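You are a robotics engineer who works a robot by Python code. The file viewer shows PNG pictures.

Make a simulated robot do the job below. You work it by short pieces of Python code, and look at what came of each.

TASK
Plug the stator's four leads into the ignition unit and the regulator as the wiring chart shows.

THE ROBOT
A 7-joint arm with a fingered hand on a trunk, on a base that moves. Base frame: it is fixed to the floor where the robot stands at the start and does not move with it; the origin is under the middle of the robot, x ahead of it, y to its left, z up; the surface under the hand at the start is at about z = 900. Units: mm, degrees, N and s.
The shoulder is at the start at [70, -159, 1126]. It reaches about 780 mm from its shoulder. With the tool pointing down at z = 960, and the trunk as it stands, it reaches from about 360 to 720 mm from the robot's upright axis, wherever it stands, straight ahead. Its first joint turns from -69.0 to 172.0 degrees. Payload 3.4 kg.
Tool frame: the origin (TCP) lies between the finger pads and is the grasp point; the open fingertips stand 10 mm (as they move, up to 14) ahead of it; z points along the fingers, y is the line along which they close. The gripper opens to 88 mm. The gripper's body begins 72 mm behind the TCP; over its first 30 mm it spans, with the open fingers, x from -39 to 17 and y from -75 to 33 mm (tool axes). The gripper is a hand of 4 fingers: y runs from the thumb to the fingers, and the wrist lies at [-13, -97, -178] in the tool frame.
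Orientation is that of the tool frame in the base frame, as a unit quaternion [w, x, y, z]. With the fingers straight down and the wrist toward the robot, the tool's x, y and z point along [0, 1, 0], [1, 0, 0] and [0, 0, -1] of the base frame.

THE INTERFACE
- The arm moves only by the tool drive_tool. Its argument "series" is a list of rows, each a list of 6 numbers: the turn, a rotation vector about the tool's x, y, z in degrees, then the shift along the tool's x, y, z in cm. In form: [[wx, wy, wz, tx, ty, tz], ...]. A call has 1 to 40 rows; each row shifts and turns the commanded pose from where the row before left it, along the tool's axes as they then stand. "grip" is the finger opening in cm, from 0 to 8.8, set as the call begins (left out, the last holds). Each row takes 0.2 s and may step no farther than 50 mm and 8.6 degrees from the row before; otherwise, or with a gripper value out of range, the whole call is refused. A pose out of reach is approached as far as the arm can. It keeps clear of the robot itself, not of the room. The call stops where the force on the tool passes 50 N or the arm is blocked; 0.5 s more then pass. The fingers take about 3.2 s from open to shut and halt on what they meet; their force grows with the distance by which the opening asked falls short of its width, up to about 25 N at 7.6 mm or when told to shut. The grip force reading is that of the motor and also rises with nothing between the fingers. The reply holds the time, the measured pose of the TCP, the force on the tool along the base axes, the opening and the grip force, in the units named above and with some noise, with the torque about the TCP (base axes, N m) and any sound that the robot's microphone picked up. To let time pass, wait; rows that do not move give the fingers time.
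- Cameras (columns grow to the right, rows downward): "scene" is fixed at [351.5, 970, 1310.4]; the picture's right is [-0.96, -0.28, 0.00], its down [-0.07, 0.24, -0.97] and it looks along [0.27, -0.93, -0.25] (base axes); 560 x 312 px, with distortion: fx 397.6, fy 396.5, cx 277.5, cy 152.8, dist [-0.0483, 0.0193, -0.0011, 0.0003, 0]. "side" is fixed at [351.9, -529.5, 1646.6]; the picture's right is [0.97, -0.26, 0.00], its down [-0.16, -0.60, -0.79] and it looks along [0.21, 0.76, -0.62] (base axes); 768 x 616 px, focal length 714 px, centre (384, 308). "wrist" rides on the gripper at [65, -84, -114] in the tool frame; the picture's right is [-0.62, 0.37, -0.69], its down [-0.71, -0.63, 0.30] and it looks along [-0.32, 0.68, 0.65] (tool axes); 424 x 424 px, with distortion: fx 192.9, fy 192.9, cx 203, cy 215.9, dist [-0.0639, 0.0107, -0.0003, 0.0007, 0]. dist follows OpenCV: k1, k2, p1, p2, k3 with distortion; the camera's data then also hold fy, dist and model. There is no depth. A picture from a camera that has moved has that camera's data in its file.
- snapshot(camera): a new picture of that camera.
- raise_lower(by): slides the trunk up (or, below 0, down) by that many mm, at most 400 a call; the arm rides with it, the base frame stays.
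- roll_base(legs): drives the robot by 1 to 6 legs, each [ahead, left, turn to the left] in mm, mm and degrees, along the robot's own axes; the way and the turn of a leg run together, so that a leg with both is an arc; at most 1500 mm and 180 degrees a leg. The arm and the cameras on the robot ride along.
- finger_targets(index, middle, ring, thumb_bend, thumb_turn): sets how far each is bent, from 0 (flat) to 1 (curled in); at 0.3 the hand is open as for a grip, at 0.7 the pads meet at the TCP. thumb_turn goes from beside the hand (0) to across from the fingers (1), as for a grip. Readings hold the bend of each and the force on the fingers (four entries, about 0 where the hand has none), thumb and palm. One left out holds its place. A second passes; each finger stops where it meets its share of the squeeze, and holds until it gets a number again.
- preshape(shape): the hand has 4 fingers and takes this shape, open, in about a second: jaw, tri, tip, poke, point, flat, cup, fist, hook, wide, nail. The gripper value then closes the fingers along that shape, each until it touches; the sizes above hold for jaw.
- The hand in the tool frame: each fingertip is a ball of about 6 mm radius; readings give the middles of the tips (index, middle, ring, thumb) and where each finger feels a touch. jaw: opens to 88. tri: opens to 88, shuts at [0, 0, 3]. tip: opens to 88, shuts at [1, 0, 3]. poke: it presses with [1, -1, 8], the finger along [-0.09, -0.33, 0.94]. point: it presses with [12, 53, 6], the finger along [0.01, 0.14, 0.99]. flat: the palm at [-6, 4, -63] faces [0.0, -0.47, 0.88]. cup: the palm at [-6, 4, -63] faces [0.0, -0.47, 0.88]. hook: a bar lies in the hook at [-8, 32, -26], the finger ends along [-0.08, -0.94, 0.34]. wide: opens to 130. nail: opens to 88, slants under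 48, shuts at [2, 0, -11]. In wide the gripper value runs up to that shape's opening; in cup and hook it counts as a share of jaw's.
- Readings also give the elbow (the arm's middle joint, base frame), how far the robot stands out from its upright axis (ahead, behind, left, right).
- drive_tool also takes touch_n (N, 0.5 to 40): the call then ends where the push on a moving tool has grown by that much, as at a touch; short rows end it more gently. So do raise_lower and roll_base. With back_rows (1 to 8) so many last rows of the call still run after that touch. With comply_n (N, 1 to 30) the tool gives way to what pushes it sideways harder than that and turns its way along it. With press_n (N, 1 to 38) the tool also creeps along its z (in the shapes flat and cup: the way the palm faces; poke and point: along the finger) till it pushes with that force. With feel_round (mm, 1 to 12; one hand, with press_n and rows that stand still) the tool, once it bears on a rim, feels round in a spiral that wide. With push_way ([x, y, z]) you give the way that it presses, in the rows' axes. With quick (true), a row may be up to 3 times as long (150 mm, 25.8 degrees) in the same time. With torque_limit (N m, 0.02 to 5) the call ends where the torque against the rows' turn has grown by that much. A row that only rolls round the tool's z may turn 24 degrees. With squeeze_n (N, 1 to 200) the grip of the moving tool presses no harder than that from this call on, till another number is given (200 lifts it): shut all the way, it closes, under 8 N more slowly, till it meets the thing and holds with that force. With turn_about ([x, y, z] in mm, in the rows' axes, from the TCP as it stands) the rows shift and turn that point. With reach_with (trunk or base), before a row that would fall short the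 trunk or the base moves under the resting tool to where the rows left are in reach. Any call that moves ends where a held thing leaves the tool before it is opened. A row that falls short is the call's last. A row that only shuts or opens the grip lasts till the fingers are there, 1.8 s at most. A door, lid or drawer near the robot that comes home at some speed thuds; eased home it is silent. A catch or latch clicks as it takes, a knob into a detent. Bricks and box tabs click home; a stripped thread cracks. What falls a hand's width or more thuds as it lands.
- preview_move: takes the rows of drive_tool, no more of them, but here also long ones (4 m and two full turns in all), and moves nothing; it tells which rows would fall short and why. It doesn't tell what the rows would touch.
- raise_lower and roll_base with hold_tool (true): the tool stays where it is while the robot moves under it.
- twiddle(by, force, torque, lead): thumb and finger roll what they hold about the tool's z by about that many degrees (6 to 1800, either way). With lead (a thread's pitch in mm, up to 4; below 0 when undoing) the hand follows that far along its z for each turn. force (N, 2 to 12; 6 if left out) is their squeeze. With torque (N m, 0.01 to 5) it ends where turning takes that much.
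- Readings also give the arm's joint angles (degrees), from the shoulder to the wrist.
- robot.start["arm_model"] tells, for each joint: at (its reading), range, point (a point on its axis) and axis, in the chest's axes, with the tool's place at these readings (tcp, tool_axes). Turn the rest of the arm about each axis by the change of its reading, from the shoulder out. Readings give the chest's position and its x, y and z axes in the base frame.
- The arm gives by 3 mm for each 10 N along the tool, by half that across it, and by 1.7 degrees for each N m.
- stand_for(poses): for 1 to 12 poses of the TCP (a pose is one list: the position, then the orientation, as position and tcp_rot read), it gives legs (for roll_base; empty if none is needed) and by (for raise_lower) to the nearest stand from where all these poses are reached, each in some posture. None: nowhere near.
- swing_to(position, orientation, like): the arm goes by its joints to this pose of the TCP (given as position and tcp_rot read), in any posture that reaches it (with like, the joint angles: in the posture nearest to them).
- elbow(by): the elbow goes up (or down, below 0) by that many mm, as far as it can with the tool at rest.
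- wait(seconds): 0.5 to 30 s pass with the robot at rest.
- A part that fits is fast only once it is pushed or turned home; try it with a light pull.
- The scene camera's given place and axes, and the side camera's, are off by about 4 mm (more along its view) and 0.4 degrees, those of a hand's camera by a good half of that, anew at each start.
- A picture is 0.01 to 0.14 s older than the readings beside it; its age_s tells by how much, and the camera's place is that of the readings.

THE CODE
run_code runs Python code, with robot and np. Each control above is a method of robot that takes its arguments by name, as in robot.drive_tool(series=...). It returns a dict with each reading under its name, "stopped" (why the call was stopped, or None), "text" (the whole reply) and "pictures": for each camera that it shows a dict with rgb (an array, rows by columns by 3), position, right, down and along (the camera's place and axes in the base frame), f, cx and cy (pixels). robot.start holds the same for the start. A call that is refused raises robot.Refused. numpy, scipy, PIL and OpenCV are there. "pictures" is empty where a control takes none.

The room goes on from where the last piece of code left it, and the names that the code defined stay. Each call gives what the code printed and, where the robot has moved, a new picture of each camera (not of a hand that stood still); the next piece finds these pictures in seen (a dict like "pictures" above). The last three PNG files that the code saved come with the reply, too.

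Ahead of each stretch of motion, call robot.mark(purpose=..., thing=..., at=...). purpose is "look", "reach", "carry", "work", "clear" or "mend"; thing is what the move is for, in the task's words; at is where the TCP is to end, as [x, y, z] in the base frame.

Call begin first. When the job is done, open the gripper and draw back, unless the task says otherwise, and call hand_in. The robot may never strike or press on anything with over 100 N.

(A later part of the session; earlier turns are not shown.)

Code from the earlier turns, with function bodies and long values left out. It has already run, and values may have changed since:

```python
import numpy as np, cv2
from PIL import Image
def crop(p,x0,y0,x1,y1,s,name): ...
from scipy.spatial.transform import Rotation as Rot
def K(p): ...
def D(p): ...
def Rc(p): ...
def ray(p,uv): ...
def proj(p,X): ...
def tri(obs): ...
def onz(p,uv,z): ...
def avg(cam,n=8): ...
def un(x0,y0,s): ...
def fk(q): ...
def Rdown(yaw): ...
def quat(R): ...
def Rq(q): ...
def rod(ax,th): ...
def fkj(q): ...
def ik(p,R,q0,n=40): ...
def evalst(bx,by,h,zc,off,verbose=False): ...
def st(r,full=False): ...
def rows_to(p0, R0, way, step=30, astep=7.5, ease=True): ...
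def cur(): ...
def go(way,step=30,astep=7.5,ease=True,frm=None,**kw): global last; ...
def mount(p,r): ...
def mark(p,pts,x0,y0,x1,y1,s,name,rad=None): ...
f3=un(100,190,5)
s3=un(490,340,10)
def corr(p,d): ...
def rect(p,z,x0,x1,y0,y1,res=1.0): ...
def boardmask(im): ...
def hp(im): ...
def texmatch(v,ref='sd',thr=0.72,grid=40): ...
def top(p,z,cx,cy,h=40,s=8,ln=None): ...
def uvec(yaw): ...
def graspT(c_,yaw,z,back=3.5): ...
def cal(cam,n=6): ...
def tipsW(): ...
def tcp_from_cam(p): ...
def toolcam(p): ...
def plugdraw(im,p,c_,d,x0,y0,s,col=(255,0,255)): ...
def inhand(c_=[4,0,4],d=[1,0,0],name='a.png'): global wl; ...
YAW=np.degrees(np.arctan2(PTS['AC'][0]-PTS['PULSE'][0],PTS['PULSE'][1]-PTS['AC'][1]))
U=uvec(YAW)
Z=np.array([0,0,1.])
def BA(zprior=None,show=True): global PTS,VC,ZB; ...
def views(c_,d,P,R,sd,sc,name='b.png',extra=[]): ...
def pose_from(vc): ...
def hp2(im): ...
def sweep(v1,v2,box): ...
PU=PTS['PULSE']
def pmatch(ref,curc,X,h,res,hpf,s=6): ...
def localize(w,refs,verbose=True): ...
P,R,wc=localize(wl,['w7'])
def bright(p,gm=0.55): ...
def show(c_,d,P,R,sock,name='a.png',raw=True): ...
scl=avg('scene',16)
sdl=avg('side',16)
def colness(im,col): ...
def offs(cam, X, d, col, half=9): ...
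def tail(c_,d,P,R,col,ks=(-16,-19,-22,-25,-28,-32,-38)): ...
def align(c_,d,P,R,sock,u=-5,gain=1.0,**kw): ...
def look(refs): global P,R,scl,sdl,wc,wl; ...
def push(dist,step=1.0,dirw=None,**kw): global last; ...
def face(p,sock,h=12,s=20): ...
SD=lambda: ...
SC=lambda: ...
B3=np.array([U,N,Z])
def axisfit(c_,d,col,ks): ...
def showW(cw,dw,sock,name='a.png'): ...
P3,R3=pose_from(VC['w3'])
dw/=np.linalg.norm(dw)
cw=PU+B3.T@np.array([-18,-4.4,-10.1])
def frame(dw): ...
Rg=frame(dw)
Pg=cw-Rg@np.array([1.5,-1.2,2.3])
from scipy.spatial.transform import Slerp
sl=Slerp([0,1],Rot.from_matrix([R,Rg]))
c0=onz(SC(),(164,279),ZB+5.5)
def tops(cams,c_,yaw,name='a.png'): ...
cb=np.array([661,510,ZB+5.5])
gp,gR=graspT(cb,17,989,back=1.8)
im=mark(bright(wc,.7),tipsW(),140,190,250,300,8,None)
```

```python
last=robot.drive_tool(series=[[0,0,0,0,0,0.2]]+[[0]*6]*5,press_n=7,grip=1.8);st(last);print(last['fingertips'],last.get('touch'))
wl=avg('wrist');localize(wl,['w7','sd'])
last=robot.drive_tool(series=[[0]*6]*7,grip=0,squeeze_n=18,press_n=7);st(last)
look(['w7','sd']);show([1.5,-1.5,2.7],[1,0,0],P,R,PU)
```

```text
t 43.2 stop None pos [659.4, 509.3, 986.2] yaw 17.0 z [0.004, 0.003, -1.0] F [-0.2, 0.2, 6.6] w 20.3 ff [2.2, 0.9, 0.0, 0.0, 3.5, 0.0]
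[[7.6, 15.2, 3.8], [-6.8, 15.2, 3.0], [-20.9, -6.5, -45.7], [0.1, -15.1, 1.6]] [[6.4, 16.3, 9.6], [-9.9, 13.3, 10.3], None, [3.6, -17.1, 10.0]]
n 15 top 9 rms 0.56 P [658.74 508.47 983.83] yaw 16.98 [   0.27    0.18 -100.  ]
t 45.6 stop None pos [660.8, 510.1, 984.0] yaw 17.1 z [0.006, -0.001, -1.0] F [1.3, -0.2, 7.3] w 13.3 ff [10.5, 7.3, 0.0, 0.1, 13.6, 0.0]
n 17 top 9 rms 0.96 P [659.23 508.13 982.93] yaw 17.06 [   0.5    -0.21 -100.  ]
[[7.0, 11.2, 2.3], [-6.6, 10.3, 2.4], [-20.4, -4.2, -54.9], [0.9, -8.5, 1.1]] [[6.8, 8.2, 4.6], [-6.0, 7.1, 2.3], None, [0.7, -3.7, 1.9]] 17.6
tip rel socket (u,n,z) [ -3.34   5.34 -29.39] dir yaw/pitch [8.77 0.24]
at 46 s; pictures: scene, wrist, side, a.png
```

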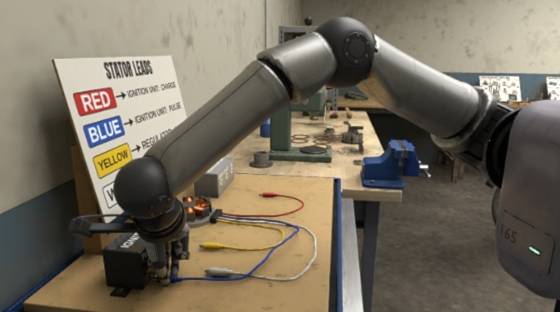

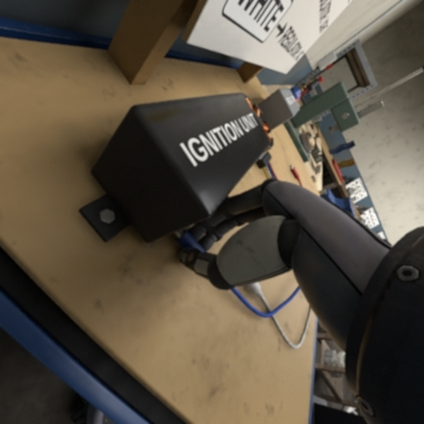

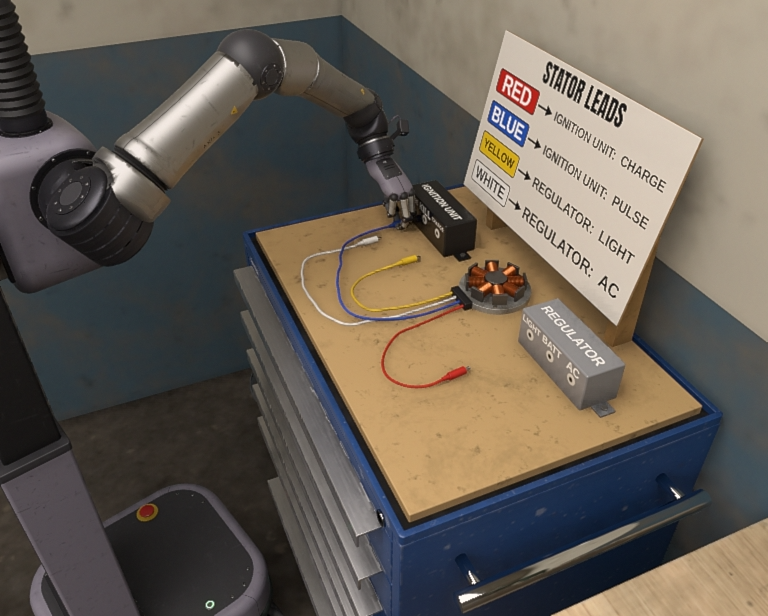

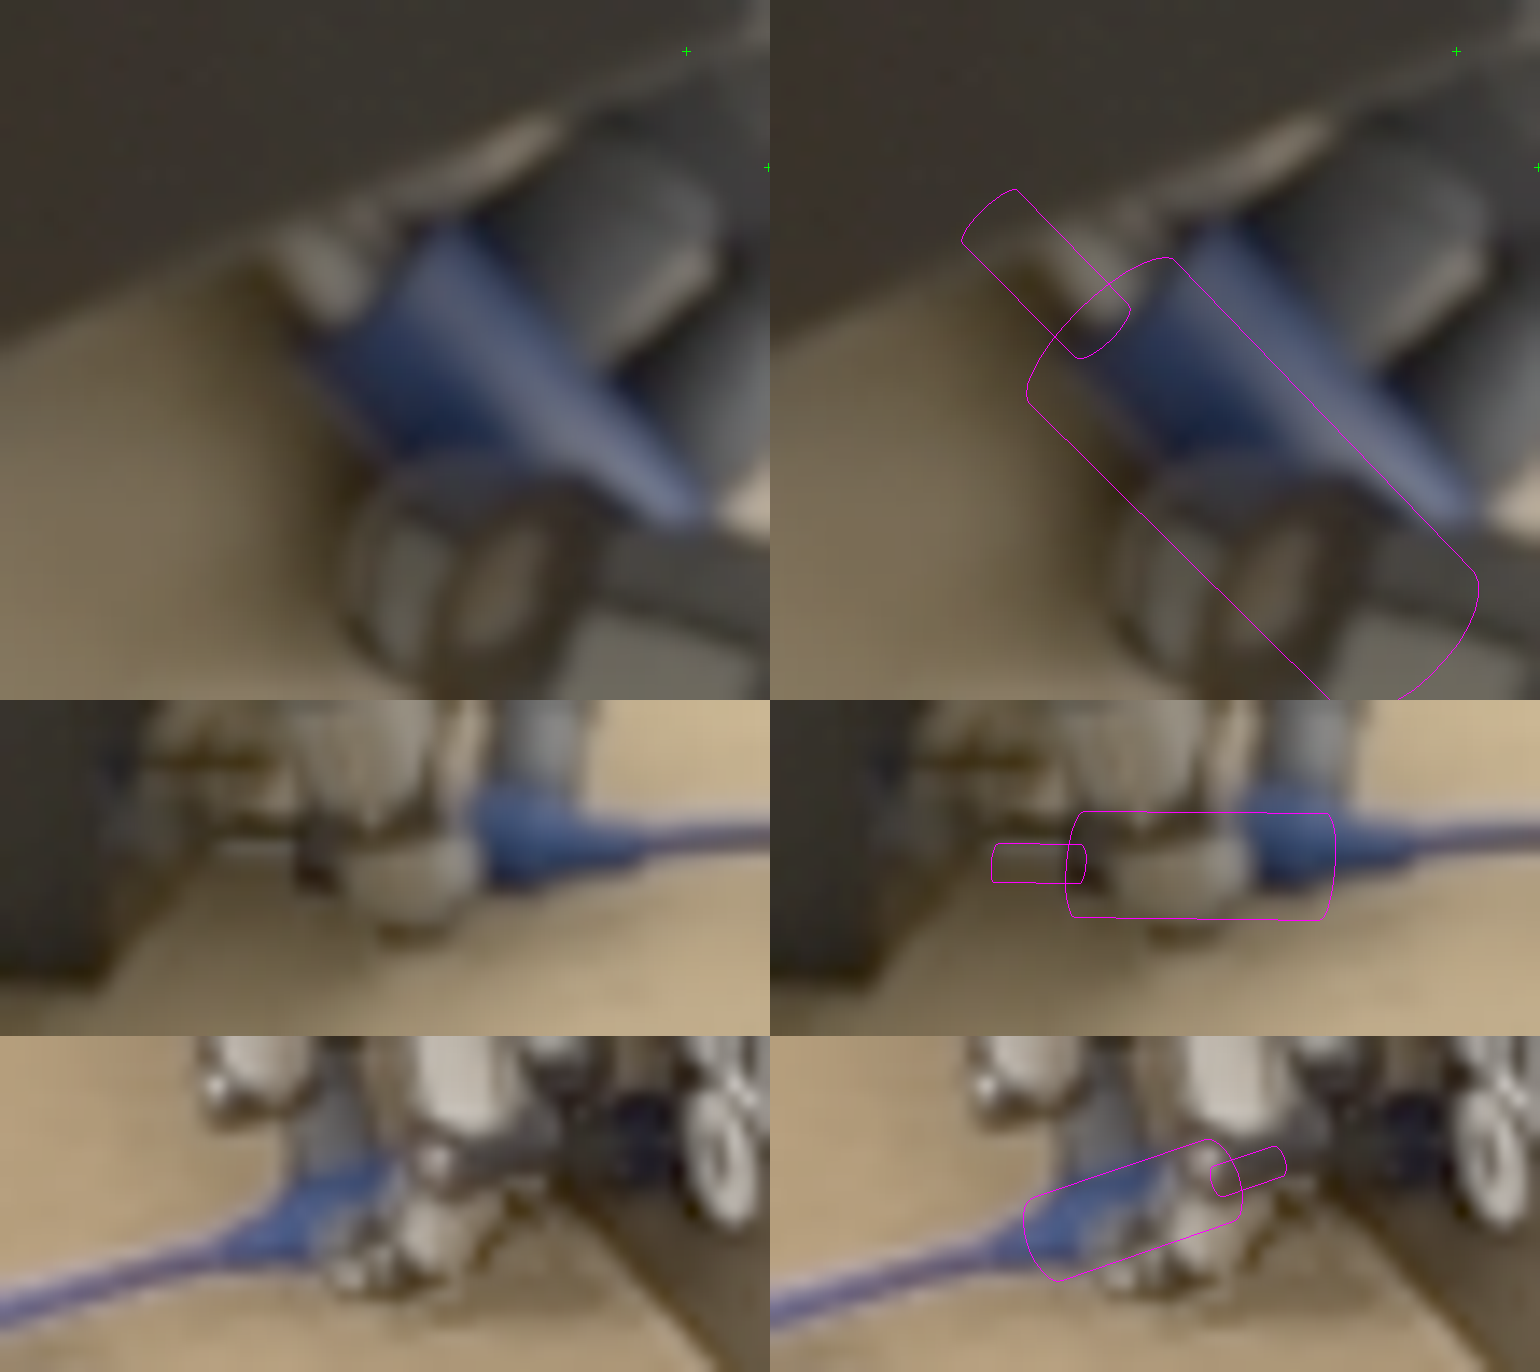

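```python
robot.mark(purpose='carry',thing="blue lead's plug to the PULSE socket",at=[float(v) for v in PU-38*U+2.5*Z])
cT=np.array([1.5,1.5,2.3]);dT=np.array([1,0.02,0])
Rn=Rdown(YAW);Pn=PU-14*U-Rn@(cT+22*dT)
r=go([(P+12*Z-4*U,Rdown(14)),(Pn+1.5*Z,Rn)],step=8,astep=4,frm=(P,R))
look(['w7','sd']);tail(cT,dT,P,R,'blue',ks=(-13,-16,-19,-22));show(cT,dT,P,R,PU)
```

```text
t 47.7 stop None pos [648.8, 510.7, 1011.0] yaw 8.3 z [-0.008, 0.005, -1.0] F [0.0, 0.5, 0.5] w 11.4 ff [5.8, 6.9, 0.0, 0.0, 12.7, 0.0]
n 21 top 9 rms 0.71 P [ 647.73  509.28 1010.38] yaw 8.19 [  -0.77    0.4  -100.  ]
[[6.4, 10.1, 2.1], [-6.6, 10.3, 2.4], [-21.5, -3.6, -54.6], [0.1, -7.9, 1.5]] [[6.3, 7.2, 3.0], [-7.5, 8.1, 2.0], None, [-0.3, -3.3, 1.9]] 17.8
-13 side 1.1 (w 7.2) scene 1.3 (w 7.0) tool [-11.5    1.45   0.85]
-16 side 1.0 (w 6.8) scene 1.3 (w 6.4) tool [-14.5    1.4    0.95]
-19 side 1.1 (w 6.4) scene 1.3 (w 6.2) tool [-17.5    1.32   0.86]
-22 side 1.1 (w 6.2) scene 1.2 (w 5.8) tool [-20.5    1.11   0.95]
tip rel socket (u,n,z) [-14.09   1.1   -1.82] dir yaw/pitch [-1.25 -0.41]
at 48 s; pictures: scene, wrist, side, a.png
```

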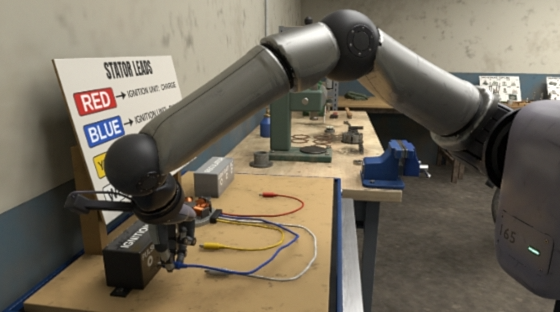

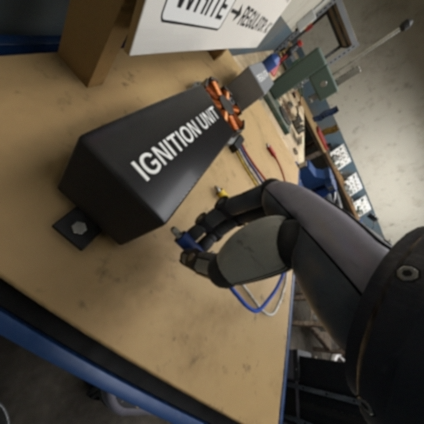

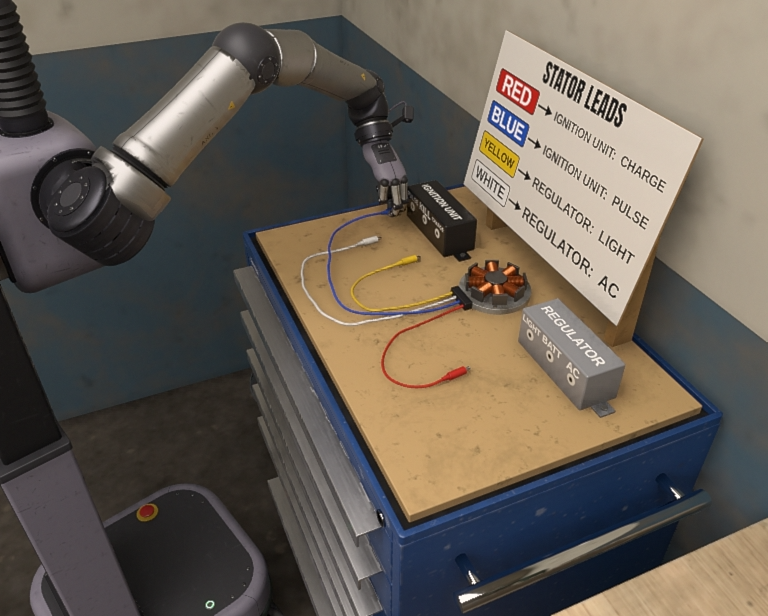

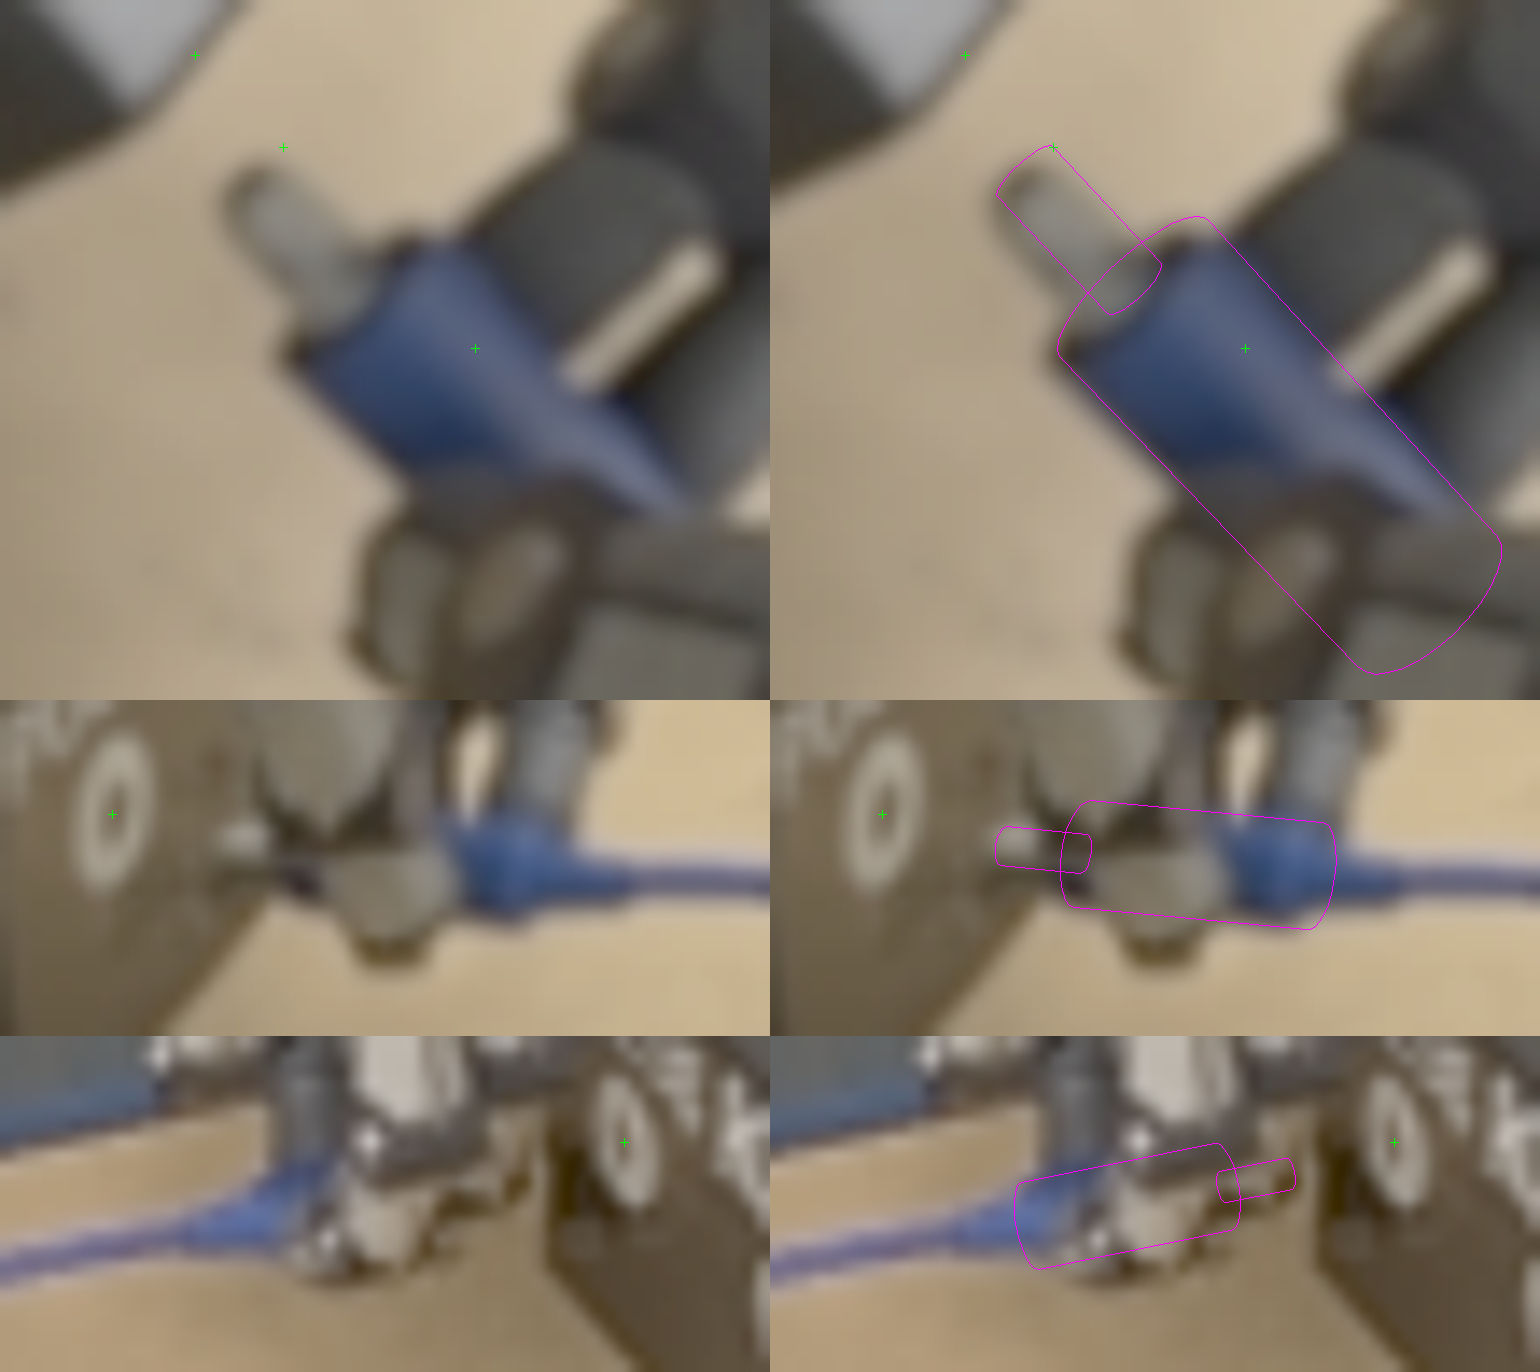

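```python
sdl=avg('side',30);scl=avg('scene',30)
def pinzoom(c_,d,P,R,name='a.png',s=28):
    cw=P+R@np.array(c_,float);dw=R@np.array(d,float);dw/=np.linalg.norm(dw);rows=[]
    for q,q0 in((SD(),VC['sd']),(SC(),VC['sc'])):
        u,v=proj(q,cw+17*dw).round().astype(int);x0,y0=u-9,v-8
        f=lambda q:np.array(Image.fromarray(bright(q,.6)['rgb'][y0:y0+17,x0:x0+18]).resize((18*s,17*s),Image.LANCZOS))
        rows.append(np.hstack([f(q0),f(q),plugdraw(f(q).copy(),q,cw,dw,x0,y0,s)]))
    Image.fromarray(np.vstack(rows)).save(name)
cT=np.array([1.2,1.4,2.0]);dT=np.array([1,0.0,0.06])
pinzoom(cT,dT,P,R,'b.png');show(cT,dT,P,R,PU)
```

```text
tip rel socket (u,n,z) [-14.43   1.65  -2.83] dir yaw/pitch [-0.09 -3.84]
at 48 s; pictures: b.png, a.png
```

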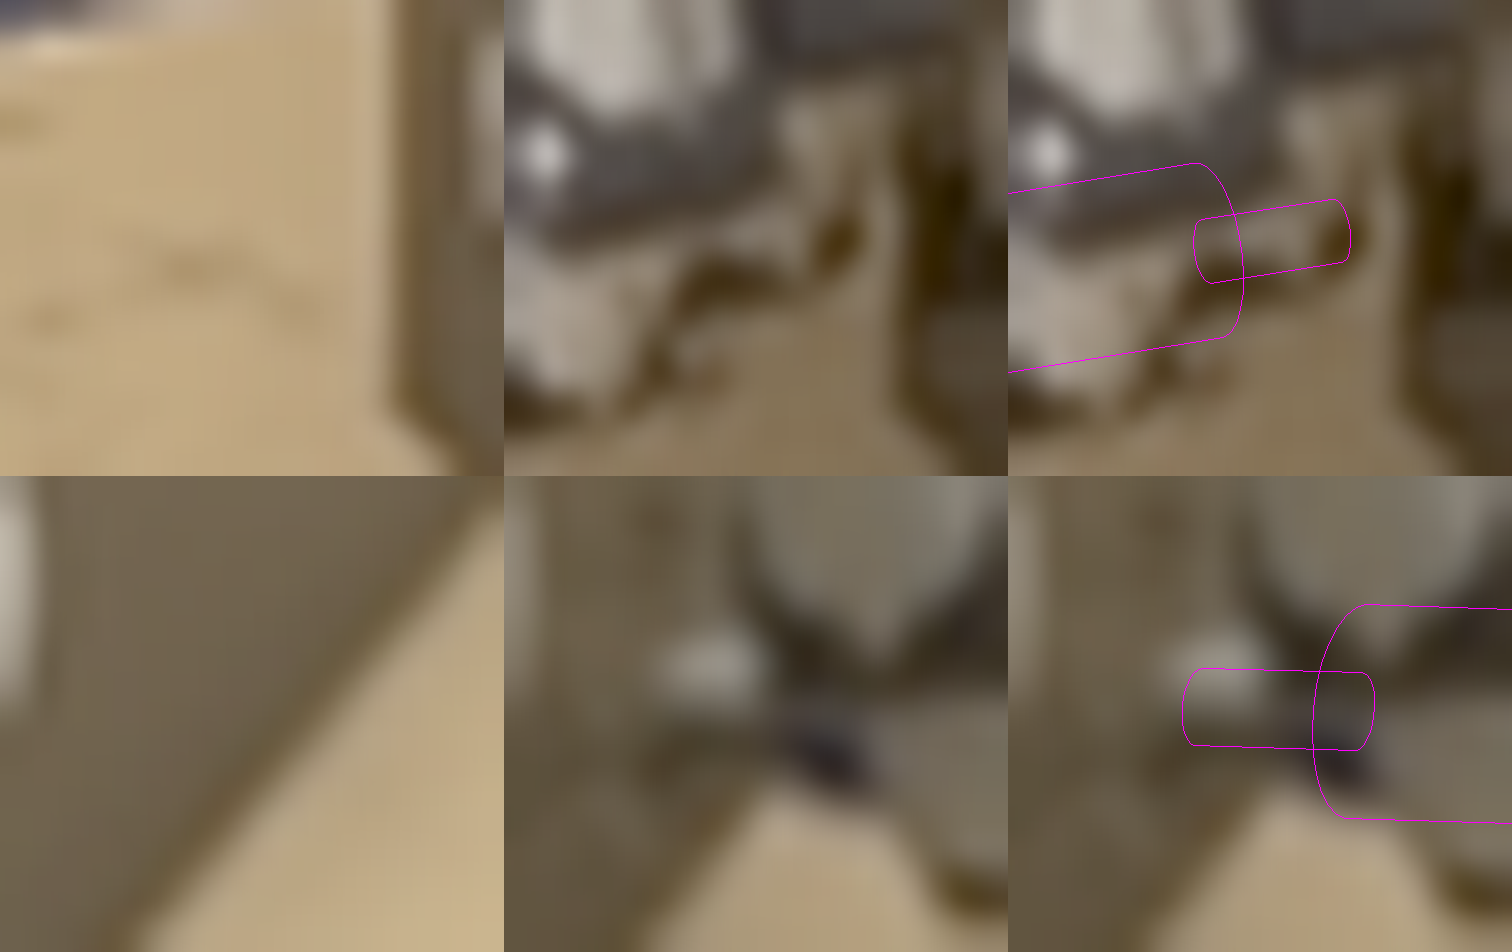

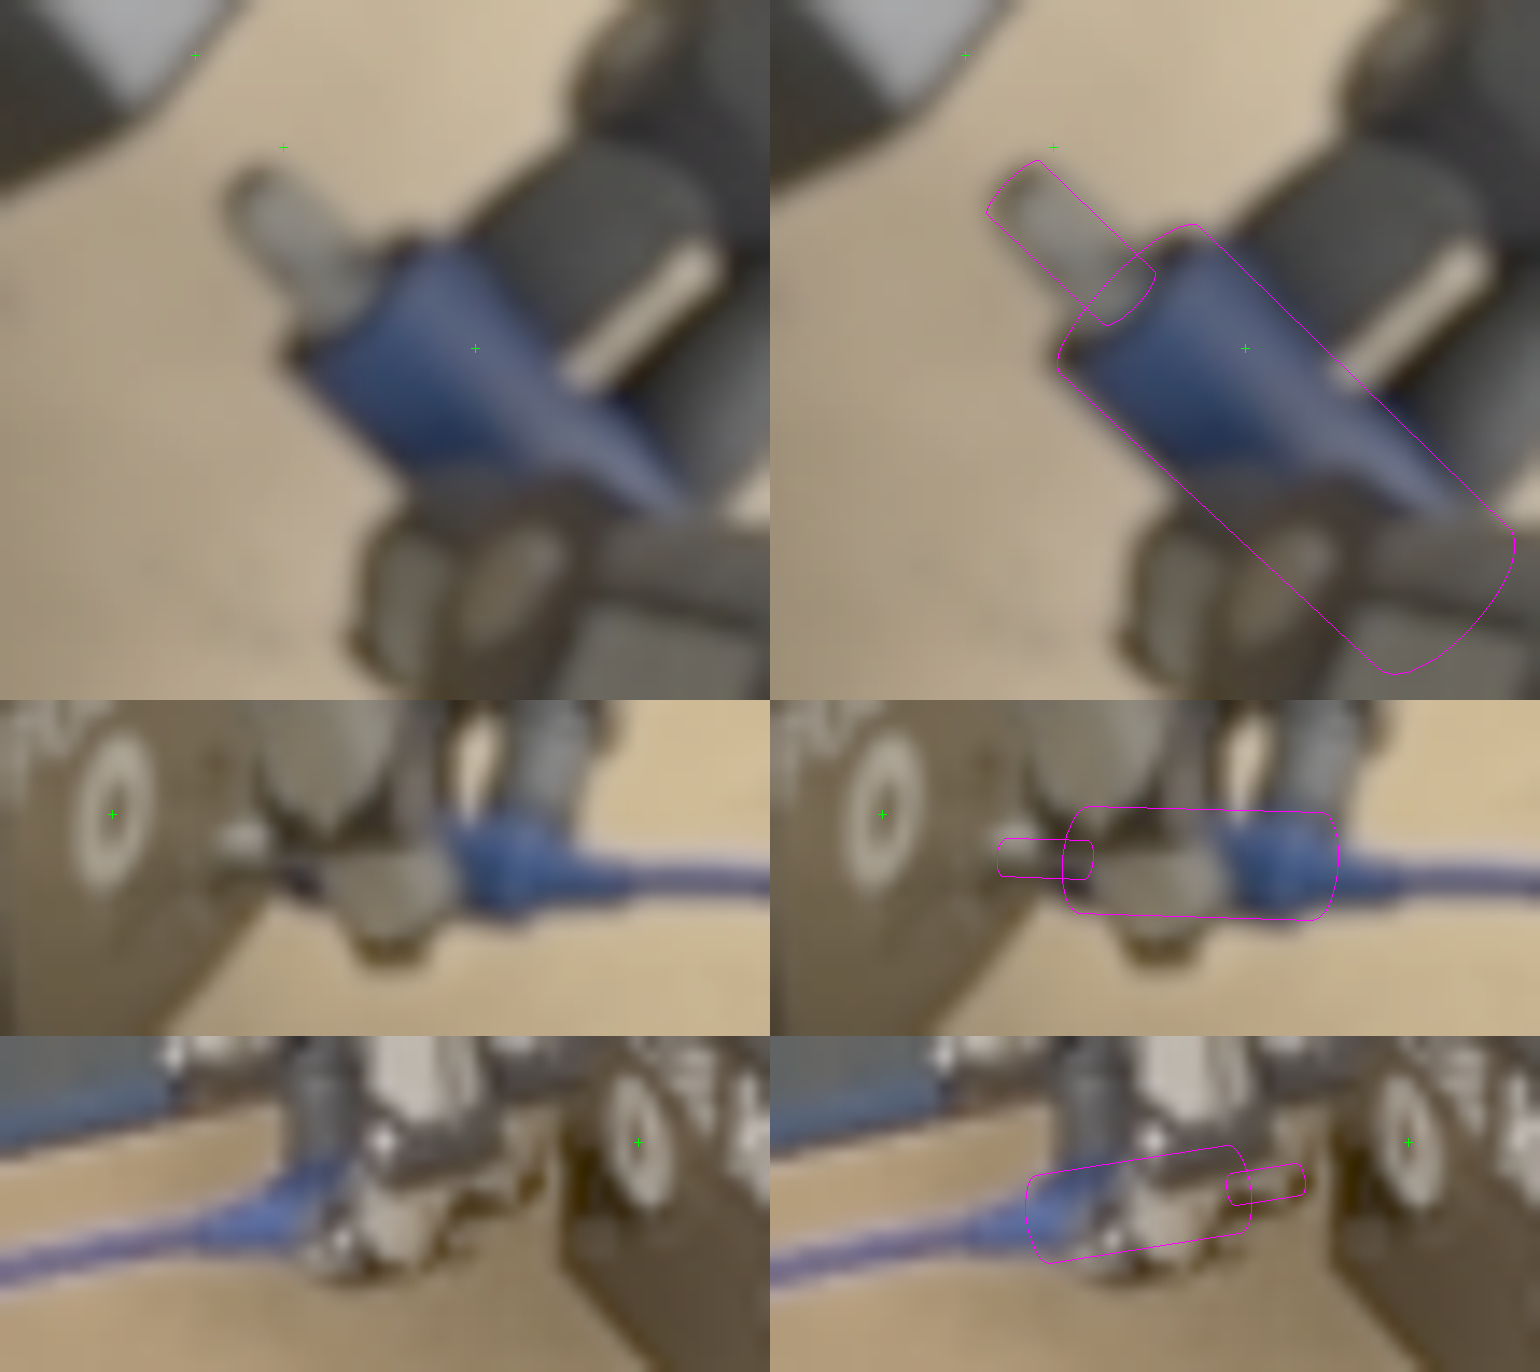

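```python
cT=np.array([1.2,1.3,1.9]);dT=np.array([1,-0.012,0.04])
r=align(cT,dT,P,R,PU,u=-3)
look(['w7','sd']);tail(cT,dT,P,R,'blue',ks=(-13,-16,-19,-22));show(cT,dT,P,R,PU);pinzoom(cT,dT,P,R,'b.png')
```

```text
t 49.0 stop None pos [658.6, 510.3, 1012.5] yaw 7.8 z [0.039, 0.011, -0.999] F [0.1, -0.8, -0.7] w 11.4 ff [5.6, 6.9, 0.0, 0.0, 12.7, 0.0]
n 22 top 9 rms 0.66 P [ 658.53  509.12 1011.84] yaw 7.61 [  3.86   1.   -99.92]
[[6.4, 10.1, 2.1], [-6.6, 10.3, 2.4], [-21.5, -3.6, -54.6], [0.1, -7.9, 1.5]] [[6.3, 6.4, 2.7], [-7.3, 7.5, 2.3], None, [0.3, -4.0, 2.4]] 18.2
-13 side 0.8 (w 7.4) scene 1.0 (w 6.4) tool [-11.74   1.58   0.32]
-16 side 0.3 (w 6.8) scene 0.5 (w 5.8) tool [-14.77   1.65   0.8 ]
-19 side 0.2 (w 6.6) scene 0.4 (w 5.6) tool [-17.77   1.66   0.8 ]
-22 side 0.2 (w 6.2) scene 0.3 (w 4.8) tool [-20.77   1.7    0.74]
tip rel socket (u,n,z) [-3.64  0.06  0.26] dir yaw/pitch [ 0.01 -0.02]
at 49 s; pictures: scene, wrist, side, a.png, b.png
```

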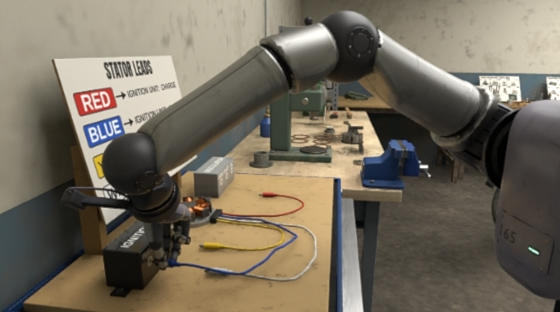

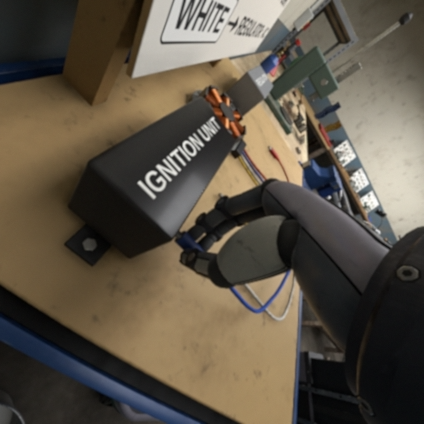

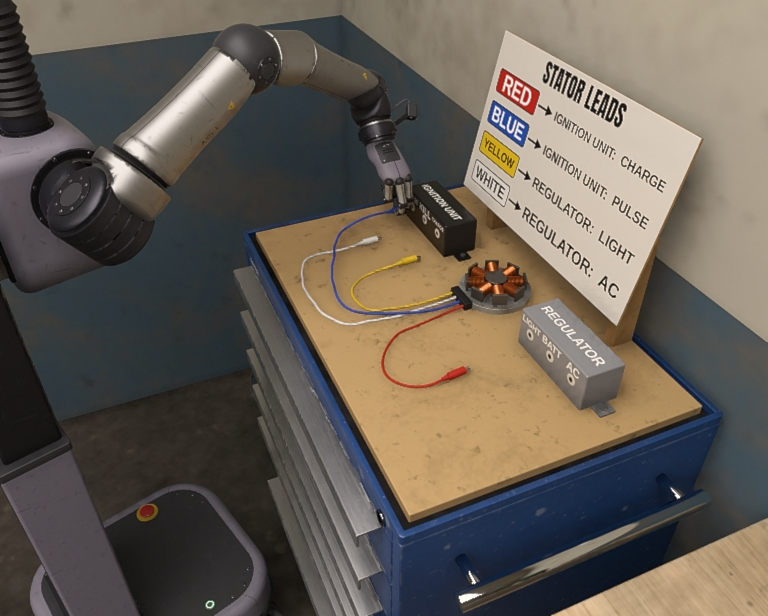

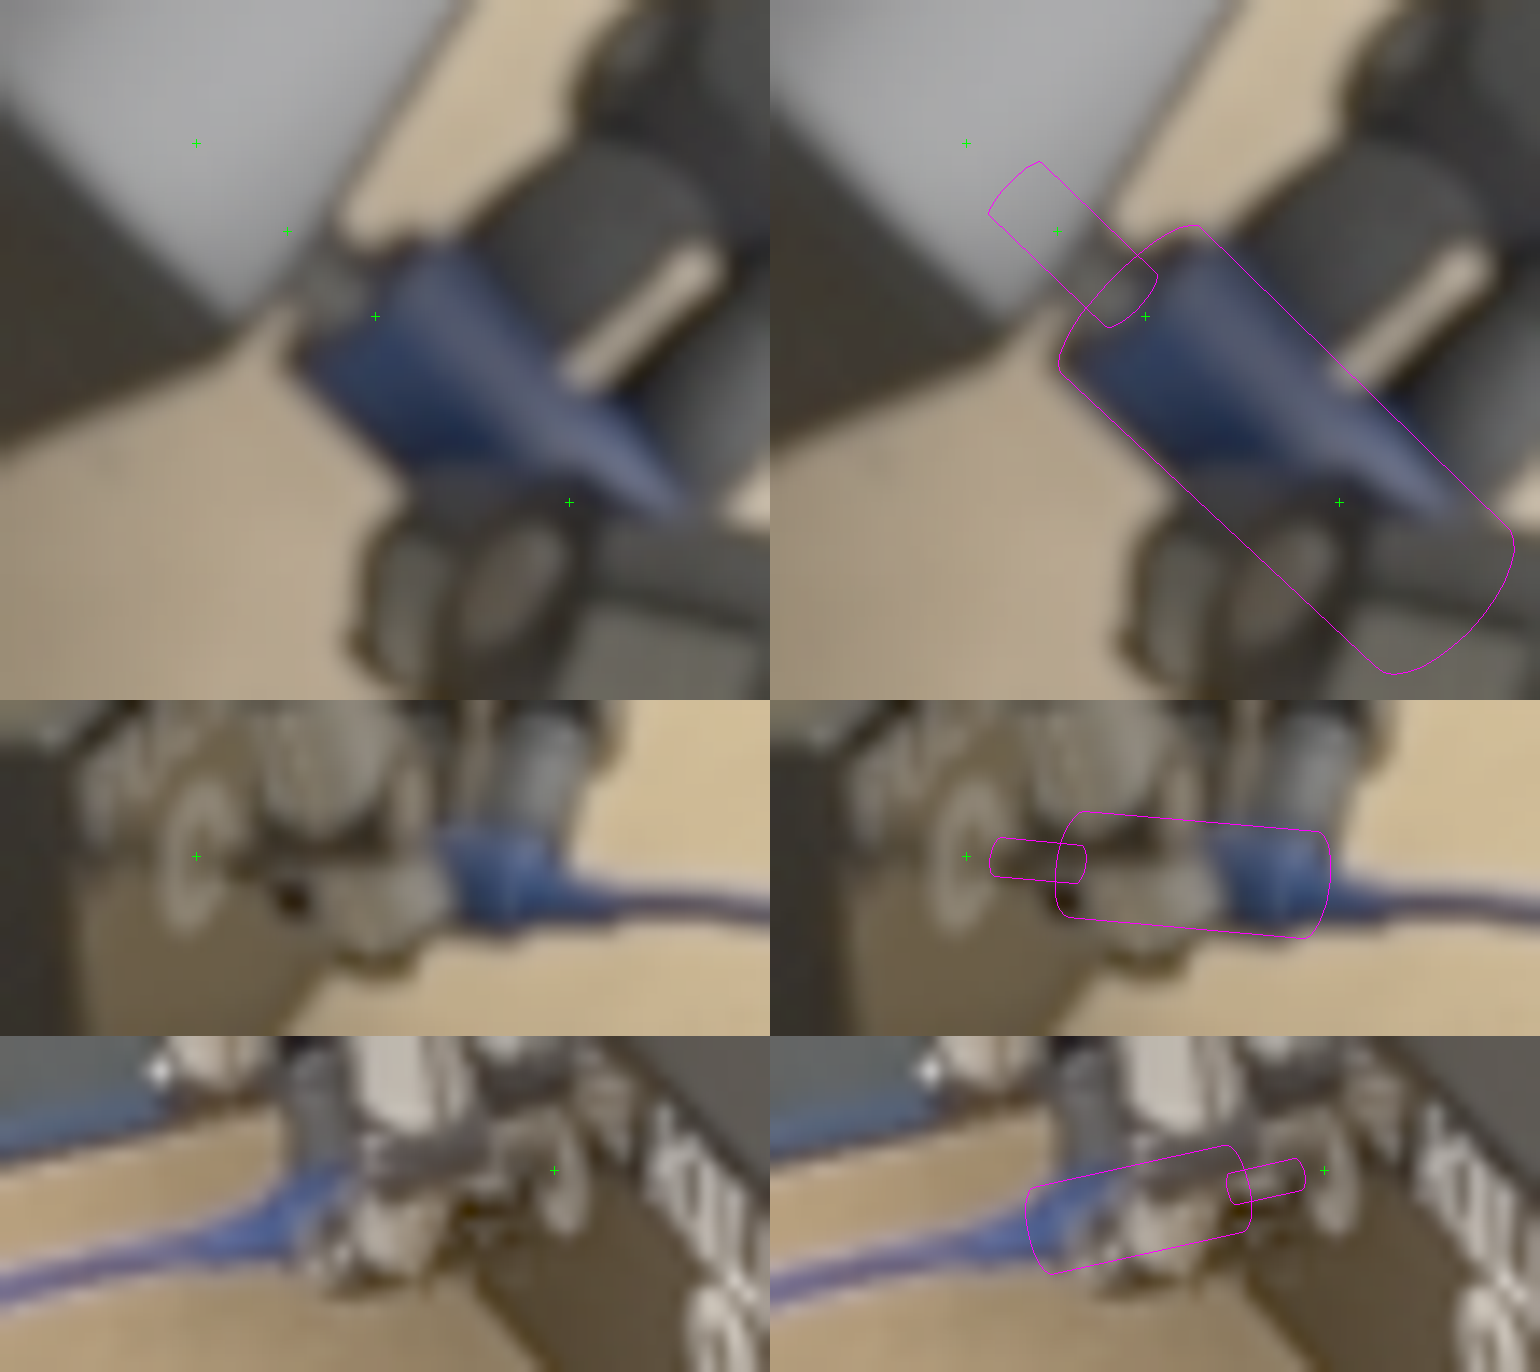

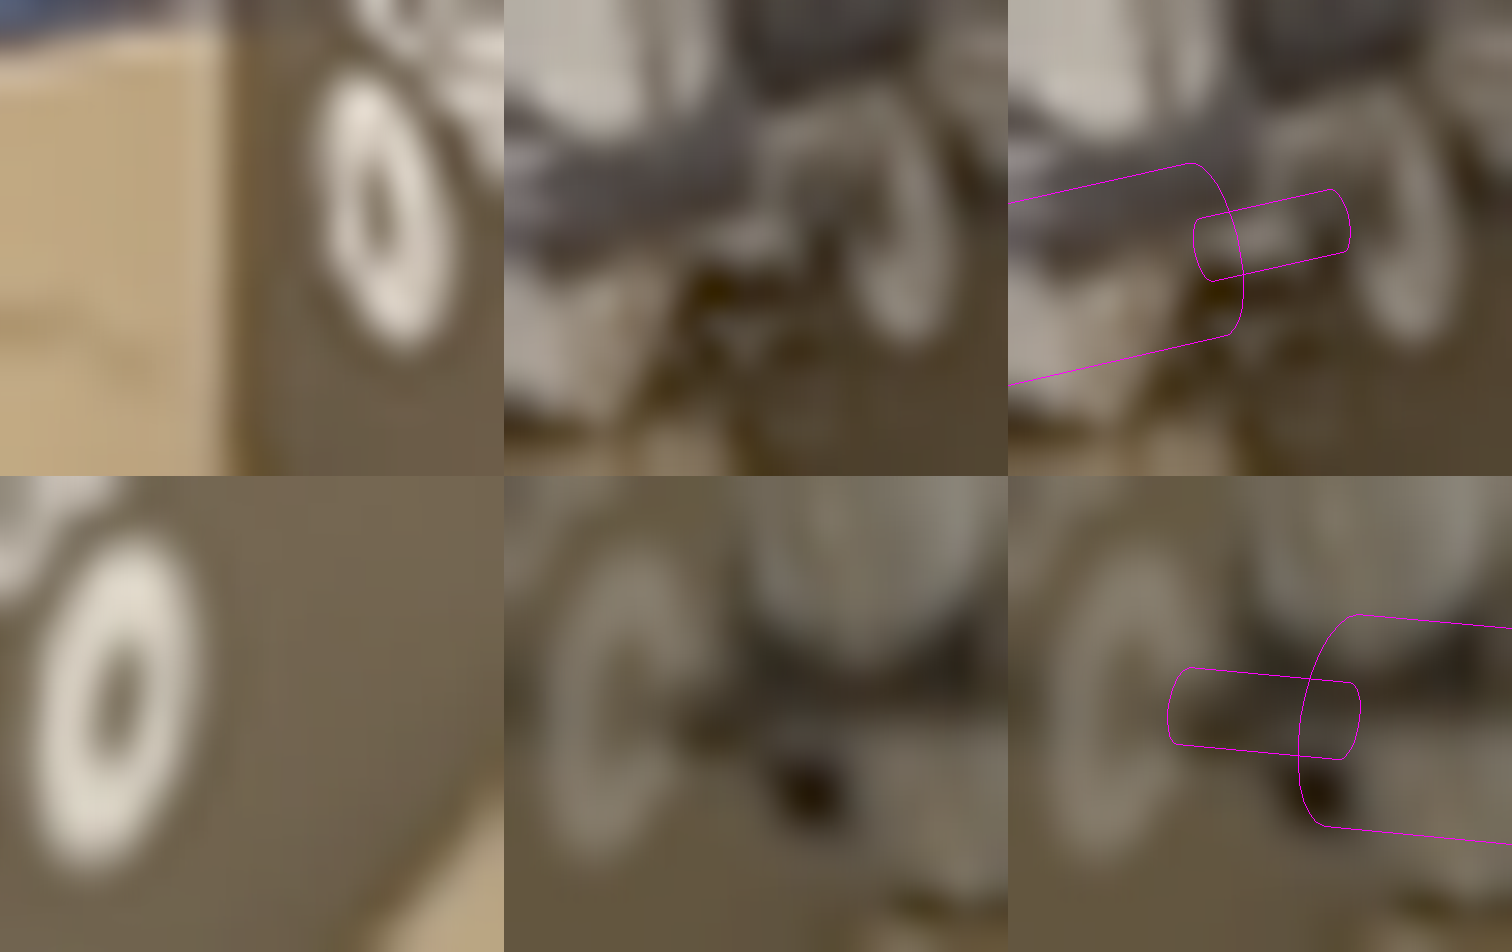

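```python
def feed(steps,fmax):
    tot=0
    for s_ in steps:
        r=push(s_,step=1.8,hold=3);tot+=s_
        F=B3@np.array(r['mean force']) if 'mean force' in r else B3@np.array(r['force'])
        print('   tot',tot,r['fingertips'],r.get('touch'),r['finger_force'])
        if r['stopped'] or np.linalg.norm(F)>fmax or any('sound' in k or 'heard' in k for k in r): break
robot.mark(purpose='work',thing="blue lead's plug into the PULSE socket",at=[float(v) for v in P+13*U])
feed([3.5,1,1,1,1,1],3)
look(['w7','sd']);tail(cT,dT,P,R,'blue',ks=(-13,-16,-19,-22));show(cT,dT,P,R,PU)
```

```text
stop None | moved [ 3.35  0.3  -0.64] F(u,n,z) [-0.72 -0.3   0.03] [6.3, 7.7, 0.0, 0.0, 13.2, 0.1] {}
   tot 3.5 [[8.3, 10.1, 1.4], [-6.6, 10.3, 2.4], [-21.5, -3.6, -54.6], [0.1, -7.9, 1.5]] [[7.9, 6.7, 3.1], [-7.3, 7.5, 1.7], None, [0.0, -3.8, 2.2]] 18.1
stop None | moved [ 3.87  0.43 -0.44] F(u,n,z) [-1.9  -0.84 -0.02] [6.7, 7.8, 0.0, 0.0, 13.0, 0.0] {}
   tot 4.5 [[8.3, 10.1, 1.4], [-6.6, 10.3, 2.4], [-21.5, -3.6, -54.6], [0.1, -7.9, 1.5]] [[7.9, 7.4, 3.3], [-7.3, 7.3, 2.1], None, [0.5, -3.2, 1.9]] 18.3
stop None | moved [4.95 1.58 0.46] F(u,n,z) [-2.86 -0.88 -0.42] [6.0, 7.9, 0.0, 0.0, 12.8, 0.0] {}
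   tot 5.5 [[8.3, 10.1, 1.4], [-6.6, 10.3, 2.4], [-21.5, -3.6, -54.6], [0.1, -7.9, 1.5]] [[8.2, 7.3, 3.2], [-7.1, 7.6, 2.3], None, [0.4, -4.1, 1.9]] 17.9
n 21 top 9 rms 0.85 P [ 662.74  508.99 1011.28] yaw 7.56 [  3.81   0.94 -99.92]
[[8.3, 10.1, 1.4], [-6.6, 10.3, 2.4], [-21.5, -3.6, -54.6], [0.1, -7.9, 1.5]] [[8.2, 7.3, 3.2], [-7.1, 7.6, 2.3], None, [0.4, -4.1, 1.9]] 17.9
-13 side 1.1 (w 7.8) scene 1.5 (w 6.8) tool [-11.72   1.78  -0.17]
-16 side 0.7 (w 7.0) scene 1.1 (w 6.2) tool [-14.74   1.82   0.23]
-19 side 0.6 (w 6.6) scene 0.9 (w 5.8) tool [-17.74   1.83   0.23]
-22 side 0.6 (w 7.0) scene 0.5 (w 6.0) tool [-20.76   1.44   0.39]
tip rel socket (u,n,z) [ 0.51 -0.7  -0.32] dir yaw/pitch [-0.04 -0.05]
at 52 s; pictures: scene, wrist, side, a.png
```

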